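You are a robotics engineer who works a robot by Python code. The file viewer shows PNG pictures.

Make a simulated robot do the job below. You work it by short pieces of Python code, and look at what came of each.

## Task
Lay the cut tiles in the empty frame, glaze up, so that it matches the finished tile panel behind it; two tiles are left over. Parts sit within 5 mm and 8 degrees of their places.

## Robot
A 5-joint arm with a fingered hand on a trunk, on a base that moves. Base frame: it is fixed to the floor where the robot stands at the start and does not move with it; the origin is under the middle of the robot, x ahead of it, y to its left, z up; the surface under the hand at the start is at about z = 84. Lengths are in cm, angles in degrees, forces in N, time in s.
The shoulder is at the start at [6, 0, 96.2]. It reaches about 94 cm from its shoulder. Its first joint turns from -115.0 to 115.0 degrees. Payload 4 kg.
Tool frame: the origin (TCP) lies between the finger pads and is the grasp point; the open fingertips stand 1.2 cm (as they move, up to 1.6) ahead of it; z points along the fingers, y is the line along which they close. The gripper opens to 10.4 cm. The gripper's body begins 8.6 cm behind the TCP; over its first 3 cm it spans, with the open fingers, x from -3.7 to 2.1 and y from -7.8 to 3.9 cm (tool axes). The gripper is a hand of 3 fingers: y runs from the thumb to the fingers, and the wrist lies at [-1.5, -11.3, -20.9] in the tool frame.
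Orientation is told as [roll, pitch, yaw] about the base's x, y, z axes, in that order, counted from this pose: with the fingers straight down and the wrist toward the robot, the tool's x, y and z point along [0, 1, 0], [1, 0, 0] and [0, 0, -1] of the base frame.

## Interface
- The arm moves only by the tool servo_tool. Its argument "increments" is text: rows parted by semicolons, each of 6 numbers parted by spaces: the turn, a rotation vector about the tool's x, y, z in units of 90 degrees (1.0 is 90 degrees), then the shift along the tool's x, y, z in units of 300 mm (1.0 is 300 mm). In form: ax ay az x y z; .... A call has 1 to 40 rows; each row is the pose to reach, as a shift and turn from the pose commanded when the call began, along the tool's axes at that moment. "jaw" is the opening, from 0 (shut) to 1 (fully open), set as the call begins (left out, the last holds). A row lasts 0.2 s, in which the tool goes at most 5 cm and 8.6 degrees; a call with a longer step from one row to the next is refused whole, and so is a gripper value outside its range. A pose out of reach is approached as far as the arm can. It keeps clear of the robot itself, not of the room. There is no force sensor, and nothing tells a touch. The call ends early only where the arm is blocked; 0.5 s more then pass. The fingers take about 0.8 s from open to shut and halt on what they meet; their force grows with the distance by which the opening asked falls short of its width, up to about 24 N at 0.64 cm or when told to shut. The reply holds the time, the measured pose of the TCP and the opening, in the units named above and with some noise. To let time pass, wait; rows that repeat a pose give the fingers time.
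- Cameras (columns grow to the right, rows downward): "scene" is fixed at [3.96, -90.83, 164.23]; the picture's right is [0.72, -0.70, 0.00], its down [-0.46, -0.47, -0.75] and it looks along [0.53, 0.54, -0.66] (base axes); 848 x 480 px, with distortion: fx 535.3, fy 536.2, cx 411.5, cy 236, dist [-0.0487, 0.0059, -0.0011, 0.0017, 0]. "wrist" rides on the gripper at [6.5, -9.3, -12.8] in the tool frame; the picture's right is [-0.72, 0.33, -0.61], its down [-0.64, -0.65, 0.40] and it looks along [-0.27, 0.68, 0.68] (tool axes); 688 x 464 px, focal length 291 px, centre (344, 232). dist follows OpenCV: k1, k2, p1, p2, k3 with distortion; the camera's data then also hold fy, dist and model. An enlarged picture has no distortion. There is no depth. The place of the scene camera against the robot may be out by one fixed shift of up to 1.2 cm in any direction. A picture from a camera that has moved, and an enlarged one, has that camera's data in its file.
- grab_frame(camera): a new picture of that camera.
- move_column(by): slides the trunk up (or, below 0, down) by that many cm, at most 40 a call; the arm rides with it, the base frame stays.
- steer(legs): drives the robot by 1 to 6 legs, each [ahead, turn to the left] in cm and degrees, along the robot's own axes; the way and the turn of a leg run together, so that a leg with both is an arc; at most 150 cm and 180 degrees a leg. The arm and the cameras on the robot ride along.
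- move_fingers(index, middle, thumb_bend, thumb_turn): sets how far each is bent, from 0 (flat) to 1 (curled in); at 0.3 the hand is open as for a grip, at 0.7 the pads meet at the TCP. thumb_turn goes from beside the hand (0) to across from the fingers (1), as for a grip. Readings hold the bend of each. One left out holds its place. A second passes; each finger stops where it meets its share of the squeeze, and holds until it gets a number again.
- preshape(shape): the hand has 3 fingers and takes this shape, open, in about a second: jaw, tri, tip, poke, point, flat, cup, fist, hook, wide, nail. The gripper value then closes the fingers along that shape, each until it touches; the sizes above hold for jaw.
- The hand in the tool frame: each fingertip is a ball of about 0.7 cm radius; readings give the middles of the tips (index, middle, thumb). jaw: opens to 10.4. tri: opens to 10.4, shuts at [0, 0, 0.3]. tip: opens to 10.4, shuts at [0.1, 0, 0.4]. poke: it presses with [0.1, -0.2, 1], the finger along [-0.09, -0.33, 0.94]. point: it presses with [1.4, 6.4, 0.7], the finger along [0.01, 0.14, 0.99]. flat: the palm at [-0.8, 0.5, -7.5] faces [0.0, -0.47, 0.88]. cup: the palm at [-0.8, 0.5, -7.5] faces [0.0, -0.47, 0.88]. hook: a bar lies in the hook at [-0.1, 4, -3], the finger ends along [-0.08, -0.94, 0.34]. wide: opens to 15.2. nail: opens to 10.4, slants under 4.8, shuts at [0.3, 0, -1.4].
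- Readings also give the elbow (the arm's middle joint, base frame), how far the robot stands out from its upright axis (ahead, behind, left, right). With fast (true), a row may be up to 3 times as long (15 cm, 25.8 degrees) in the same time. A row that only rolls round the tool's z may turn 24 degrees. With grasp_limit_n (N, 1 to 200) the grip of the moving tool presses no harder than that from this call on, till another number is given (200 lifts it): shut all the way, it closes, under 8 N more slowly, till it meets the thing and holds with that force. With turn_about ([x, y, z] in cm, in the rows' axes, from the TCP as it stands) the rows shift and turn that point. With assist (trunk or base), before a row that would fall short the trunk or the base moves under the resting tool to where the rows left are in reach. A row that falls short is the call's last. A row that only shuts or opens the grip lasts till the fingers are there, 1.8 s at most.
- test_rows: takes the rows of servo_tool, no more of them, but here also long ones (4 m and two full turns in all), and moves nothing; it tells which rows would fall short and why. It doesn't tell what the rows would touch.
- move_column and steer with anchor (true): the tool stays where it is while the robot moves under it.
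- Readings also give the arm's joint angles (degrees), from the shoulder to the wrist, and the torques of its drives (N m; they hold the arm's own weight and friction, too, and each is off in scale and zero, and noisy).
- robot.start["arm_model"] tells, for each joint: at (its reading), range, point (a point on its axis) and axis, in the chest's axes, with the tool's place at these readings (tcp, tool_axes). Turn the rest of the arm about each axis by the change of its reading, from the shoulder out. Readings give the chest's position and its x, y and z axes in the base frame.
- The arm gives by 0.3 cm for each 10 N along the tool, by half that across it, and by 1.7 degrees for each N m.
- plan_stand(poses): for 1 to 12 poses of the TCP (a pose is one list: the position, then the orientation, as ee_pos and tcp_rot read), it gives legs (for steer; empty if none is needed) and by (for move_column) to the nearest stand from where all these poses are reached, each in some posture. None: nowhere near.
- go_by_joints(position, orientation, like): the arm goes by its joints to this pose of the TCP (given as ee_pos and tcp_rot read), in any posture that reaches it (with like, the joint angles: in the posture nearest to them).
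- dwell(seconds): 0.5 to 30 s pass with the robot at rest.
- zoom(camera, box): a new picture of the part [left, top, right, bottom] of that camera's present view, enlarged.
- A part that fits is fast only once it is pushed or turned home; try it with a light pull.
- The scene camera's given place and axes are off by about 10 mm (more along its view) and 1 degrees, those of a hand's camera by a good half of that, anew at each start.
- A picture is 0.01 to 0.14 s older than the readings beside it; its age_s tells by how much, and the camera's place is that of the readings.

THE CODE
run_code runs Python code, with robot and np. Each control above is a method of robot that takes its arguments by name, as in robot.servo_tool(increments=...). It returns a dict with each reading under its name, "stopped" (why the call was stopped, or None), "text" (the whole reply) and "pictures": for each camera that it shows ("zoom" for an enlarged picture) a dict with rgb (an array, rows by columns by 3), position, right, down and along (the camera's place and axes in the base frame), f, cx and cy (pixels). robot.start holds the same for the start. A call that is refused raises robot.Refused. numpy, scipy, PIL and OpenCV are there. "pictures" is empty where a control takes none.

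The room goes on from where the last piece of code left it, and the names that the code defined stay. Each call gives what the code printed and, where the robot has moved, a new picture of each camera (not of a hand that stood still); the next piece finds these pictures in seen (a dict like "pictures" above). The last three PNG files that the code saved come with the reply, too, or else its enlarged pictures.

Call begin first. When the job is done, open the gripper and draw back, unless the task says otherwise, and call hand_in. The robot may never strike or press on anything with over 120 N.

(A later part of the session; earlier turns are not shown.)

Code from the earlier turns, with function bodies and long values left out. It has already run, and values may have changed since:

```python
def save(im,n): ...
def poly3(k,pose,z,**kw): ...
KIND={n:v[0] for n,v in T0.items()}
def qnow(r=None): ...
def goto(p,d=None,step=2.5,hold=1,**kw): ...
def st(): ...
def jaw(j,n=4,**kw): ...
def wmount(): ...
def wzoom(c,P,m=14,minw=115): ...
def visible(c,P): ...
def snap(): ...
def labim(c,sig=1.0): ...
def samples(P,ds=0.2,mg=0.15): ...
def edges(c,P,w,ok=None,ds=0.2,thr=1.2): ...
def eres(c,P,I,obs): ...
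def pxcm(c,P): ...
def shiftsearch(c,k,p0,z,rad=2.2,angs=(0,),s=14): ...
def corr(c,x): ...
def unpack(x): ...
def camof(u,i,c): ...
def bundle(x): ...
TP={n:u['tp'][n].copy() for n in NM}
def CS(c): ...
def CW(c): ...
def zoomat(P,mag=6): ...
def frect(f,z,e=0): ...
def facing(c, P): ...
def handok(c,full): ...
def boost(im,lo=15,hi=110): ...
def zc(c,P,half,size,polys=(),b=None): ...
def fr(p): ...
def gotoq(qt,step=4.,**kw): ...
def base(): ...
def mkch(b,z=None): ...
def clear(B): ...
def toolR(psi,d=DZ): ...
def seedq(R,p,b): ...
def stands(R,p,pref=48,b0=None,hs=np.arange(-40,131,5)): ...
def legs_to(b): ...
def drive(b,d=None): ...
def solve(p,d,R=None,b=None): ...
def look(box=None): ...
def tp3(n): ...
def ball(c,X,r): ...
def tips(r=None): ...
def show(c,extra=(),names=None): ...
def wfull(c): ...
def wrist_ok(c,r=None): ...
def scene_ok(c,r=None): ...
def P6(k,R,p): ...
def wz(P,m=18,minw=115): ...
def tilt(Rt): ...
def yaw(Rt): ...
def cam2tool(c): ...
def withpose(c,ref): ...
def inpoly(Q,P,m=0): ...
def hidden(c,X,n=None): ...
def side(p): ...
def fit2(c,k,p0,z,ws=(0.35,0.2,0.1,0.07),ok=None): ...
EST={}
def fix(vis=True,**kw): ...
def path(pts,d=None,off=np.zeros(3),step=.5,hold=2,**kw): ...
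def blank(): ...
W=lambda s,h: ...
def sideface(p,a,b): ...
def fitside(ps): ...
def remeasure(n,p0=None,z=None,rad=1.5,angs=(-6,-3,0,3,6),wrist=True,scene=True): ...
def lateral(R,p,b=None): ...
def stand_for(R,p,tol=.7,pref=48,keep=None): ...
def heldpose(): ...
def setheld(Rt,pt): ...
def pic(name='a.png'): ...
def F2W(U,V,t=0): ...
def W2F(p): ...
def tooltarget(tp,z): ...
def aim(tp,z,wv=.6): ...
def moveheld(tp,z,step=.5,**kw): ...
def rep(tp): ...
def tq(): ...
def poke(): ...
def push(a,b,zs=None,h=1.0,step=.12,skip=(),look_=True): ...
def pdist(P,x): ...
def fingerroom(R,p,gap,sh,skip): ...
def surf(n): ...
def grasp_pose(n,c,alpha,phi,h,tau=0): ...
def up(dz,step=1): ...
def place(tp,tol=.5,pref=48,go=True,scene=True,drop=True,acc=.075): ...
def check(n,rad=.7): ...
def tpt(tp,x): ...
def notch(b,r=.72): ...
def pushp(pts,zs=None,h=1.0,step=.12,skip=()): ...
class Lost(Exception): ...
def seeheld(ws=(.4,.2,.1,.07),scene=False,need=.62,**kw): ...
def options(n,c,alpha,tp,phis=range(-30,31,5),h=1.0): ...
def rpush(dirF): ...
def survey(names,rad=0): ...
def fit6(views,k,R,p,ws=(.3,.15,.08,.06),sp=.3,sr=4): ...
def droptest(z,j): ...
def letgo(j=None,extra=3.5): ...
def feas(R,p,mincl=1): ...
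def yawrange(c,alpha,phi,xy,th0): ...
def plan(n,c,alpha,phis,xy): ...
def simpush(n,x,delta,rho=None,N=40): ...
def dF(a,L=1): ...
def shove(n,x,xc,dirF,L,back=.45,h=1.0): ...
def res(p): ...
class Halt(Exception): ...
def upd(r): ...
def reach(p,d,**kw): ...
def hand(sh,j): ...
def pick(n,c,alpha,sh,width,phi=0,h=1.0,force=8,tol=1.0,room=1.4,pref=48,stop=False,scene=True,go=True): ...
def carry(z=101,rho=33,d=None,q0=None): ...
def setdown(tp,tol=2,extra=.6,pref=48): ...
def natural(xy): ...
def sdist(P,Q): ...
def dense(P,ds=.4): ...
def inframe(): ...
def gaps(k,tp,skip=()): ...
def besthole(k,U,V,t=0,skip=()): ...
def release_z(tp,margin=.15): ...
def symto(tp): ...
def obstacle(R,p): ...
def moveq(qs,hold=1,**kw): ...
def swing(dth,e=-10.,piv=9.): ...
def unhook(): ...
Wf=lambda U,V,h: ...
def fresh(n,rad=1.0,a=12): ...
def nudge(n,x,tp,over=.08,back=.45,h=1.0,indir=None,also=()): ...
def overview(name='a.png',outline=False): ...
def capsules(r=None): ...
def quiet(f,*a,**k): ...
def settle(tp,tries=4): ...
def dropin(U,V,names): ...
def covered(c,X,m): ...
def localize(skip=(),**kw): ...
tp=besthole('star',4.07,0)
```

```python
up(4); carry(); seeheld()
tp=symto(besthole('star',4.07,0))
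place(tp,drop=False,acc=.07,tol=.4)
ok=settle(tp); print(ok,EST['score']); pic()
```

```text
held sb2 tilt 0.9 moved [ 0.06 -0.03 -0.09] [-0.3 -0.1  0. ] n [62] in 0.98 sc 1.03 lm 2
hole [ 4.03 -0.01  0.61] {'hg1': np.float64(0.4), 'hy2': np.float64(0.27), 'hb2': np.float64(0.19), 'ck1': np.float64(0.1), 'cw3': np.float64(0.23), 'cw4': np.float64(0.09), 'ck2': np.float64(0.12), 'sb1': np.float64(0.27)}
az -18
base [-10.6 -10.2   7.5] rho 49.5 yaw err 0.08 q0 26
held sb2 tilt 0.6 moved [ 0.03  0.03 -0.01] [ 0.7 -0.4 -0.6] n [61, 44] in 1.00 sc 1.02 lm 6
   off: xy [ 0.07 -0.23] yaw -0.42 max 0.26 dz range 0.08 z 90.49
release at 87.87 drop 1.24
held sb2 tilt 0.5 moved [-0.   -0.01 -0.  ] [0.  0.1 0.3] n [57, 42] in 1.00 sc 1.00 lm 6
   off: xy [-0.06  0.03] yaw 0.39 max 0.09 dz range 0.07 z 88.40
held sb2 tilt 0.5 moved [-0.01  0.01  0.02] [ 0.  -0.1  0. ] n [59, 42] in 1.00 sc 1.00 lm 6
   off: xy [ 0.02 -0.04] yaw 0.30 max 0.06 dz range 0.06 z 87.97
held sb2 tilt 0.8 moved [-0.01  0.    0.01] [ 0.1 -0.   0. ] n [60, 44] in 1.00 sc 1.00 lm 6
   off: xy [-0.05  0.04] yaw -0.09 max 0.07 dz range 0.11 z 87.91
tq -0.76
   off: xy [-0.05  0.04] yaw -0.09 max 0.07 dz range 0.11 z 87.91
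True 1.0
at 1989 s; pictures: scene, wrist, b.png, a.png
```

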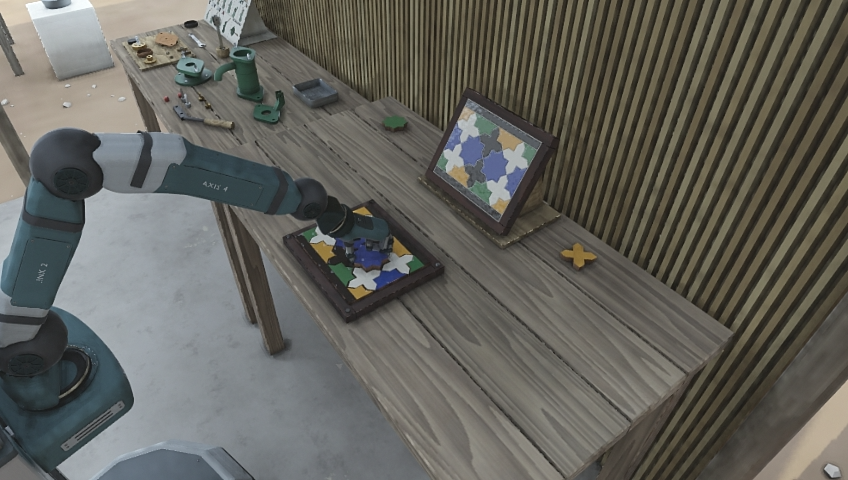

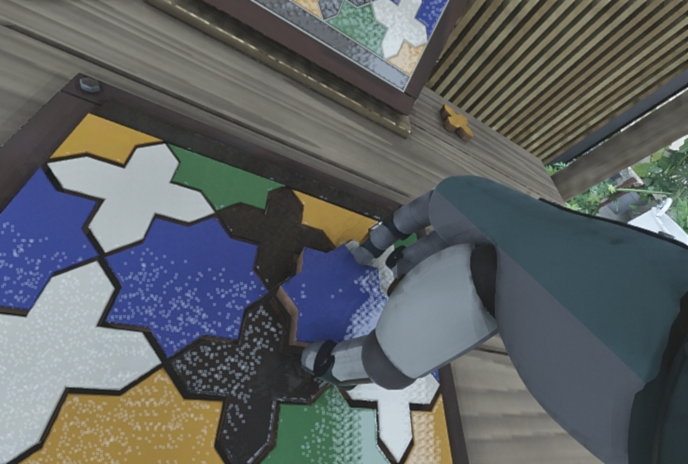

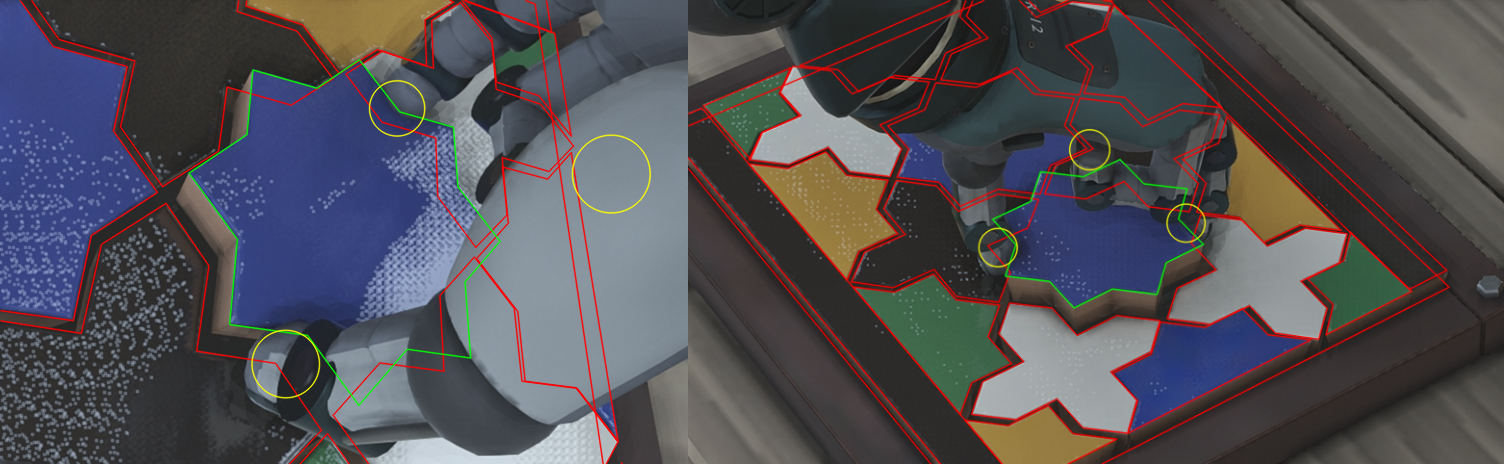

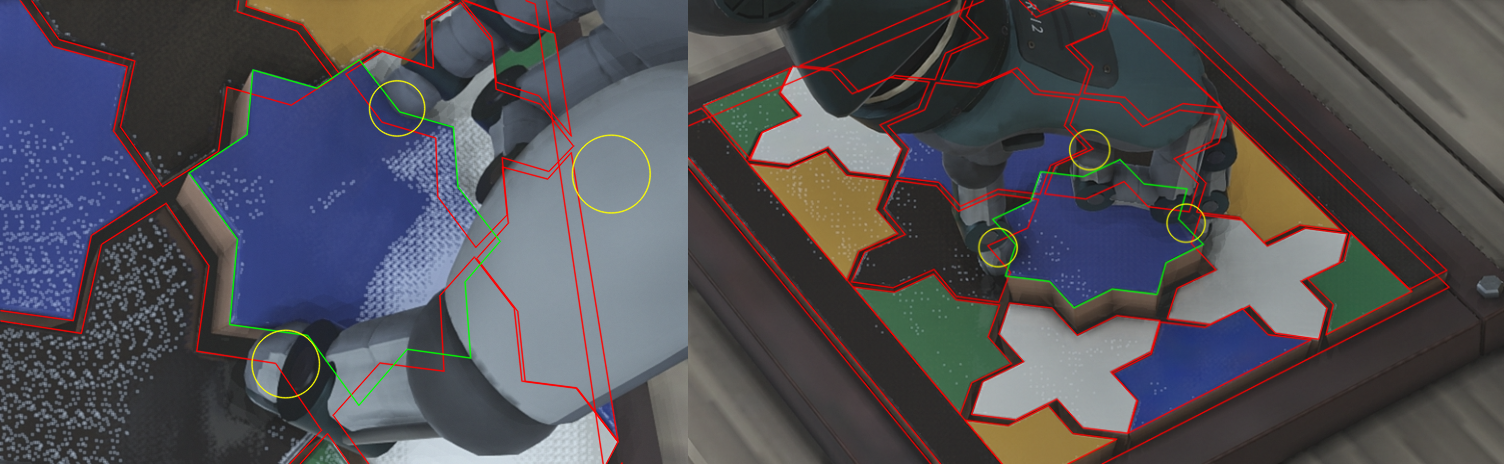

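```python
for i in range(4):
    moveheld(tp,87.81,step=.1); seeheld(scene=True,ws=(.2,.1,.07)); e=rep(tp); print(tq())
    if e<.08: break
if e<.10: letgo()
```

```text
held sb2 tilt 0.8 moved [ 0.01 -0.01 -0.02] [ 0.1 -0.1  0. ] n [60, 44] in 0.99 sc 1.00 lm 6
   off: xy [ 0.04 -0.05] yaw -0.11 max 0.07 dz range 0.11 z 87.85
-0.84
sb2 at [ 54.782 -26.131  82.359] n [128, 102] in 1.00
  free fit: dz -0.00 tilt 0.0 n [128, 102] in 1.00 | in frame [   3.97    0.03 -179.14]
at 1993 s; pictures: scene, wrist, a.png
```

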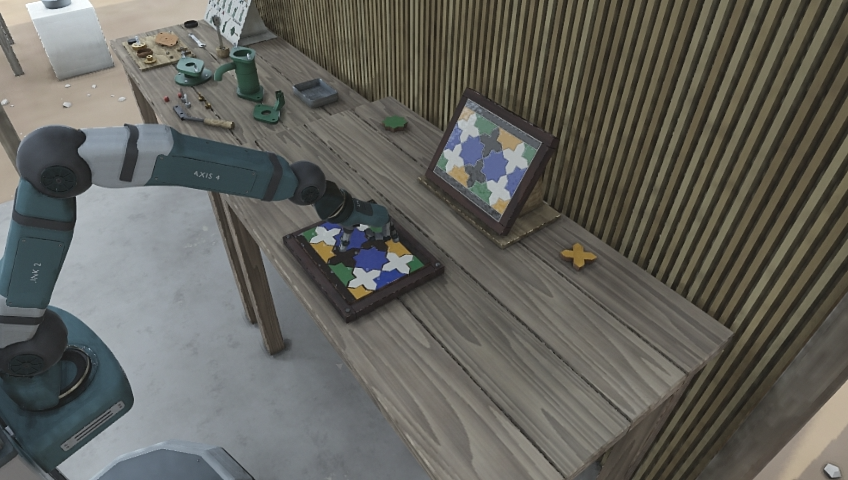

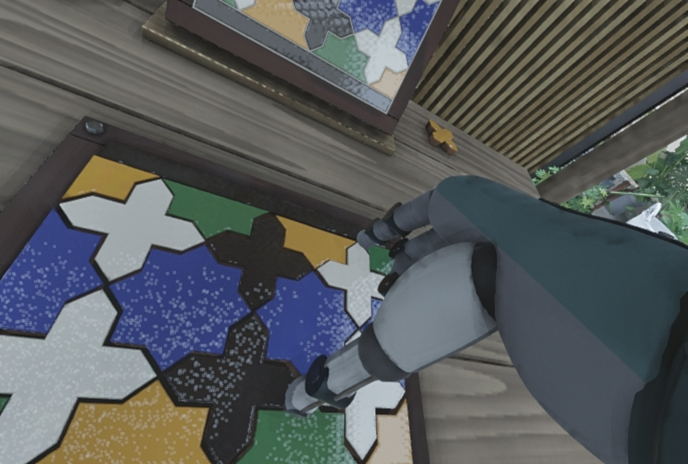

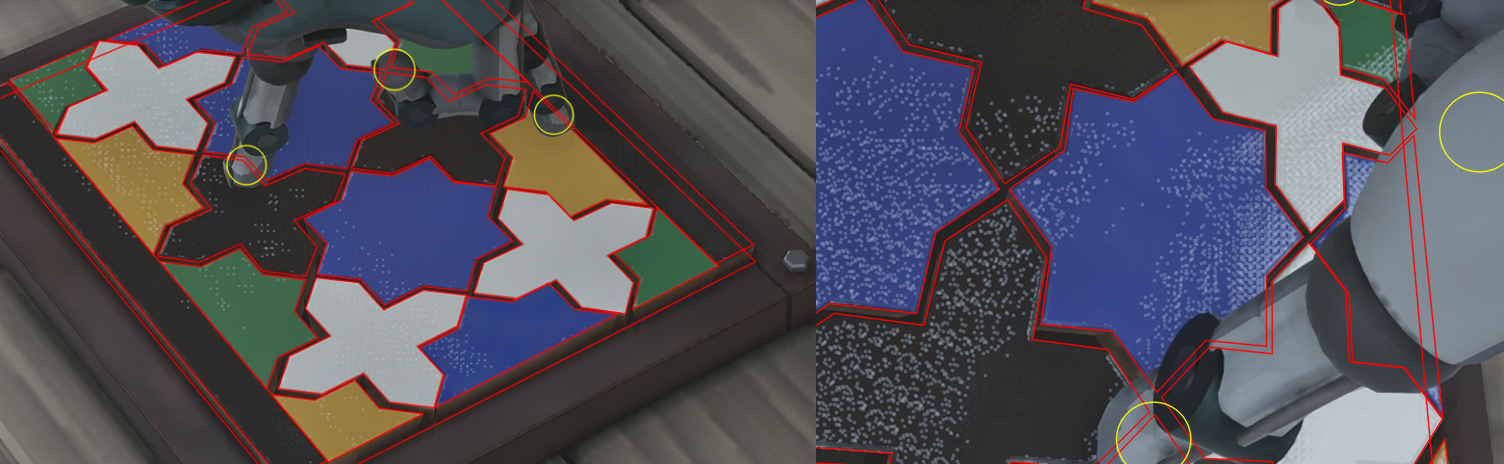

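```python
up(5); carry(q0=qnow()[0]); 
upd(robot.steer(legs=[[-8.,0.]]))
_,L=quiet(survey,[m for m in inframe() if KIND[m]!='strip']); print([l for l in L if 'hidden' in l])
NOM=dict(st1=(0,8.9),st2=(0,-8.9),qy1=(-12,8),qg1=(12,8),qg2=(-12,-8),qy2=(12,-8),hg2=(-4,8),hy2=(4,8),hy1=(-4,-8),hg1=(4,-8),hb1=(-12,0),hb2=(12,0),cw2=(-8,4),cw3=(8,4),cw1=(-8,-4),cw4=(8,-4),ck1=(0,4),ck2=(0,-4),sb1=(-4,0),sb2=(4,0))
for m,(u,v) in NOM.items():
    f=W2F(TP[m]); k=KIND[m]; t0=round(f[2]/90)*90 if k!='star' else round(f[2]/45)*45
    A=poly3(k,TP[m],0); B=poly3(k,F2W(u,v,t0),0)
    print('%-4s'%m,f.round(2),'off %.1f mm'%(10*np.linalg.norm((A-B).mean(0))),'worst corner %.1f mm'%(10*np.linalg.norm(A-B,axis=1).max()),'turn %.1f'%(f[2]-t0))
overview('a.png')
old={m:TP[m].copy() for m in ('sg','cy')}; survey(['sg','cy'])
z=robot.zoom(camera='scene',box=[275,195,455,325]); save(z['pictures']['zoom']['rgb'],'b.png')
```

```text
['ck1 hidden', 'ck2 hidden']
st1  [   0.      9.07 -179.99] off 1.7 mm worst corner 1.7 mm turn 0.0
st2  [-0.   -9.07 -0.02] off 1.7 mm worst corner 1.7 mm turn -0.0
qy1  [-12.14   8.31 -89.91] off 3.5 mm worst corner 3.5 mm turn 0.1
qg1  [ 12.15   8.29 180.  ] off 3.2 mm worst corner 3.2 mm turn -0.0
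qg2  [-12.17  -8.13  -1.33] off 2.2 mm worst corner 2.8 mm turn -1.3
qy2  [12.08 -8.27 90.04] off 2.8 mm worst corner 2.8 mm turn 0.0
hg2  [  -4.15    8.26 -179.41] off 2.9 mm worst corner 3.3 mm turn 0.6
hy2  [  4.12   8.11 179.21] off 1.4 mm worst corner 2.0 mm turn -0.8
hy1  [-4.17 -8.28  0.01] off 3.2 mm worst corner 3.2 mm turn 0.0
hg1  [ 4.   -8.27 -0.23] off 2.7 mm worst corner 2.8 mm turn -0.2
hb1  [-12.12  -0.05 -89.21] off 1.2 mm worst corner 1.8 mm turn 0.8
hb2  [12.05 -0.04 90.24] off 0.7 mm worst corner 0.9 mm turn 0.2
cw2  [  -8.09    4.14 -179.8 ] off 1.6 mm worst corner 1.7 mm turn 0.2
cw3  [ 8.19  4.16 88.91] off 2.5 mm worst corner 3.1 mm turn -1.1
cw1  [-8.21 -4.18 89.81] off 2.8 mm worst corner 2.9 mm turn -0.2
cw4  [ 8.08 -3.97 90.35] off 0.8 mm worst corner 1.1 mm turn 0.3
ck1  [-0.04  4.01 89.41] off 0.4 mm worst corner 0.8 mm turn -0.6
ck2  [-0.04 -4.2  88.67] off 2.0 mm worst corner 2.9 mm turn -1.3
sb1  [-4.09 -0.07 89.89] off 1.2 mm worst corner 1.2 mm turn -0.1
sb2  [   3.98    0.03 -179.14] off 0.4 mm worst corner 1.0 mm turn 0.9
sg [-42.8   37.76  97.68] in 0.86 moved 0.03
cy [ 27.93  38.25 134.52] in 0.99 moved 0.01
at 1998 s; pictures: scene, wrist, a.png, b.png
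```

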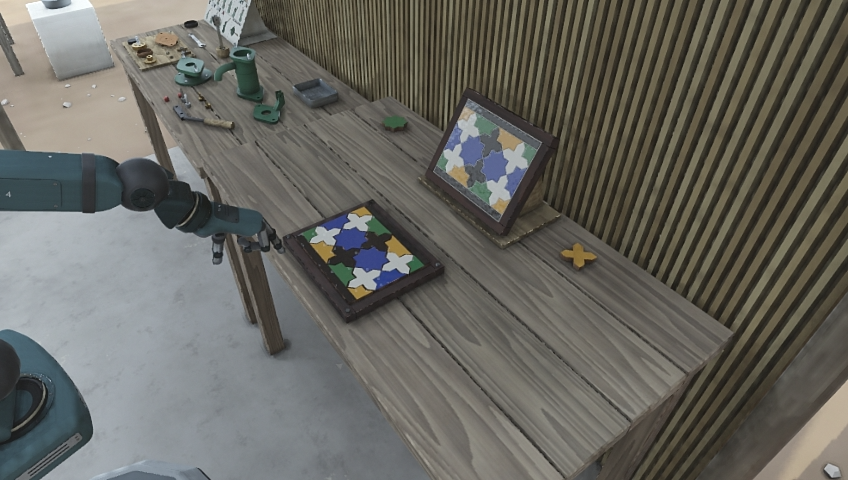

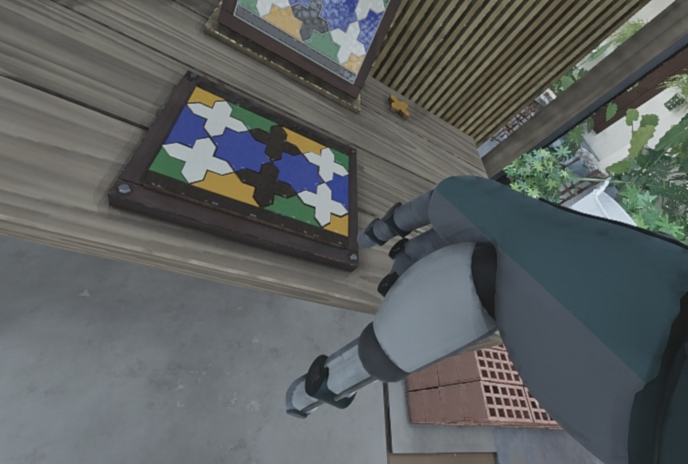

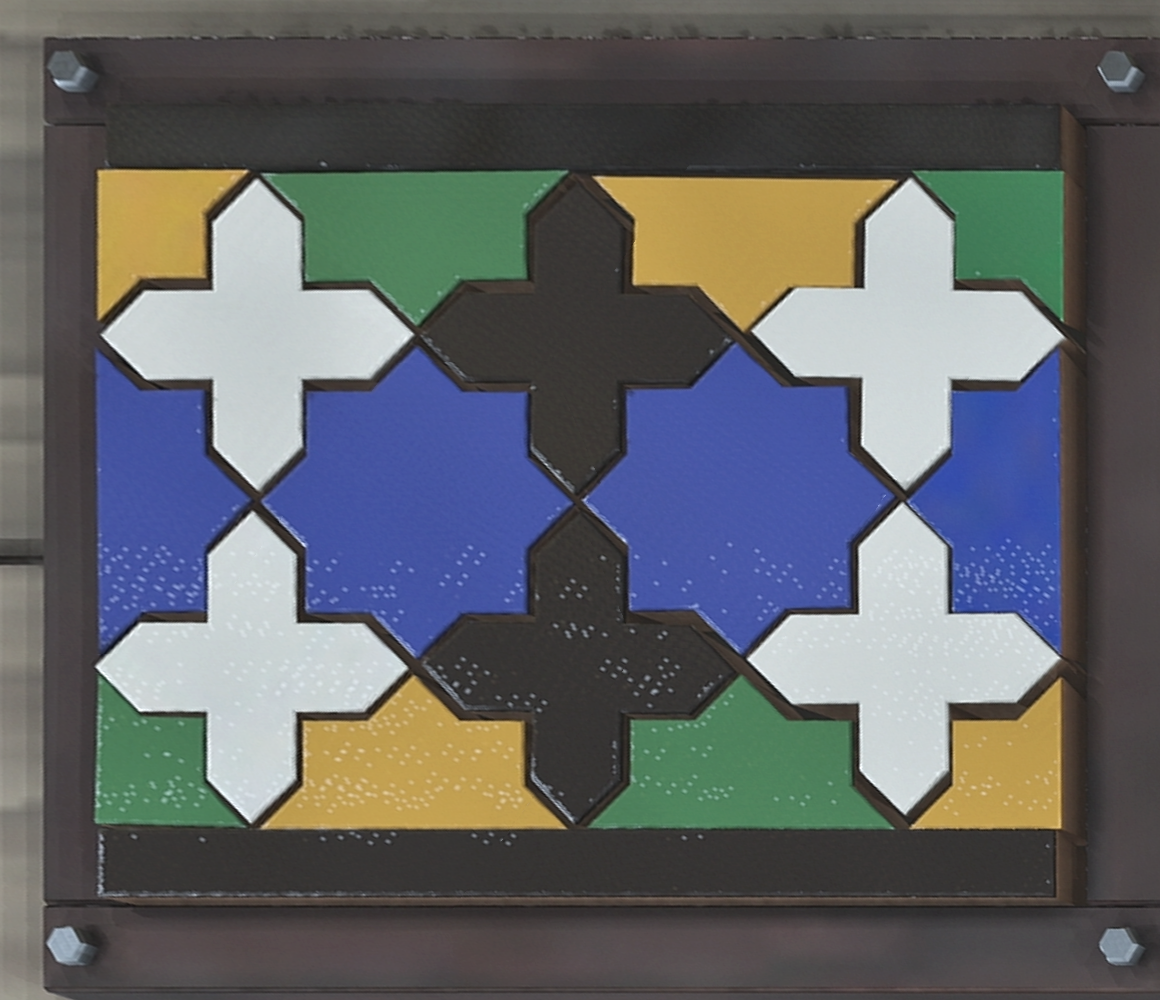

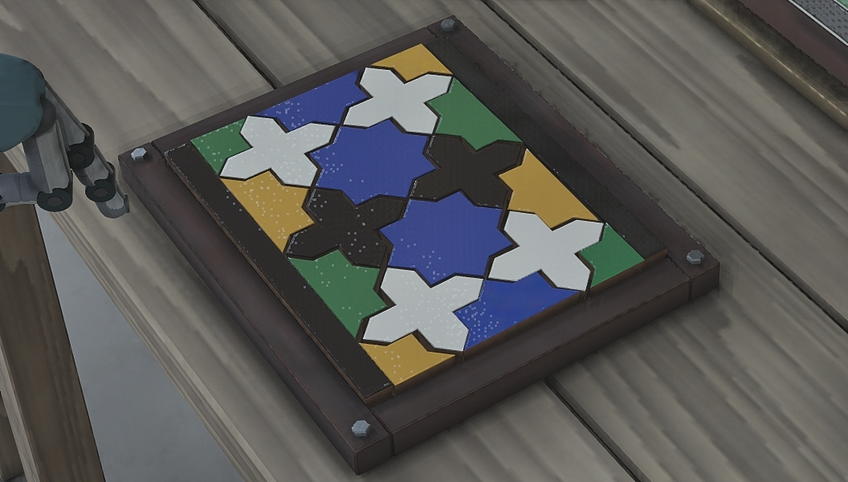

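```python
jaw(1.0,n=3)
upd(robot.steer(legs=[[-6.,0.]]))
r=robot.dwell(seconds=3); print(r['ee_pos'],r['finger_gap'])
old={m:TP[m].copy() for m in inframe()}
_,L=quiet(survey,[m for m in inframe() if KIND[m]!='strip'])
print('largest change while waiting (mm):',round(10*max(np.linalg.norm(TP[m][:2]-old[m][:2]) for m in old),2))
z=robot.zoom(camera='scene',box=[230,75,660,330]); save(z['pictures']['zoom']['rgb'],'a.png')
```

```text
[24.92, -23.07, 101.08] 10.29
largest change while waiting (mm): 0.23
at 2003 s; pictures: scene, wrist, a.png
```

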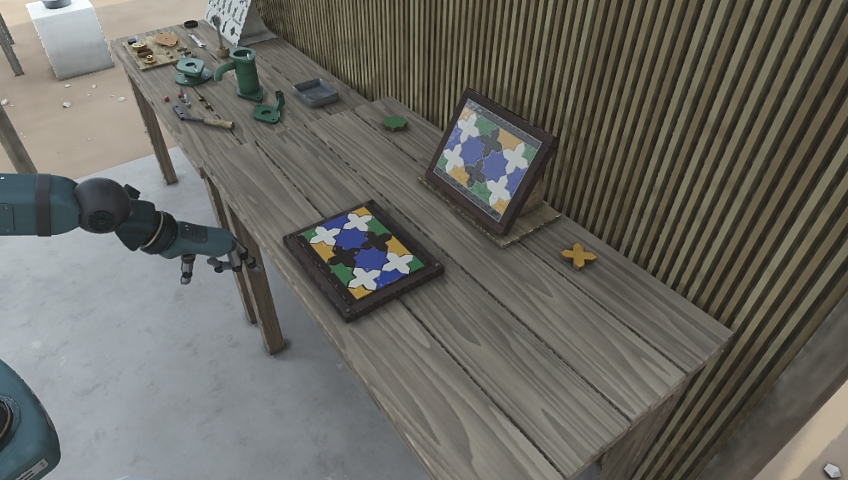

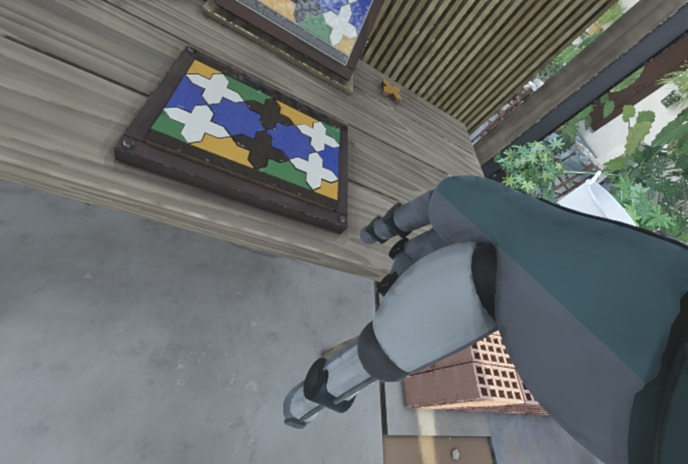

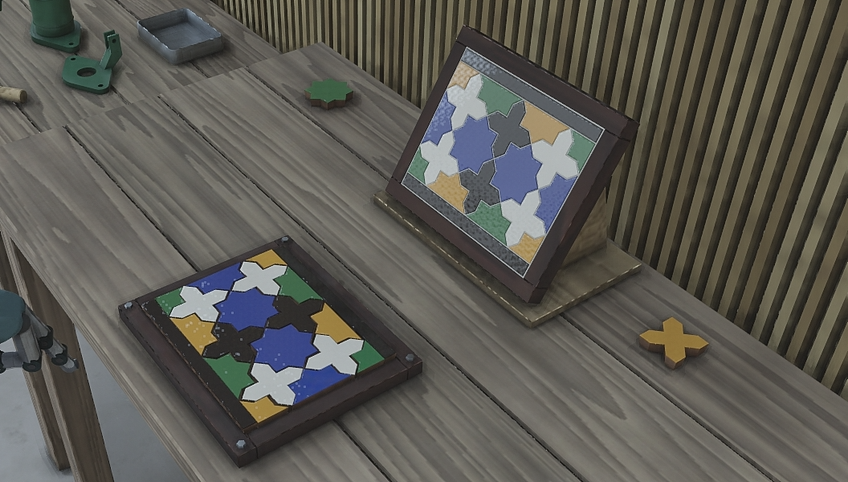

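Request:
hand_in()

```text
Handed in.
```

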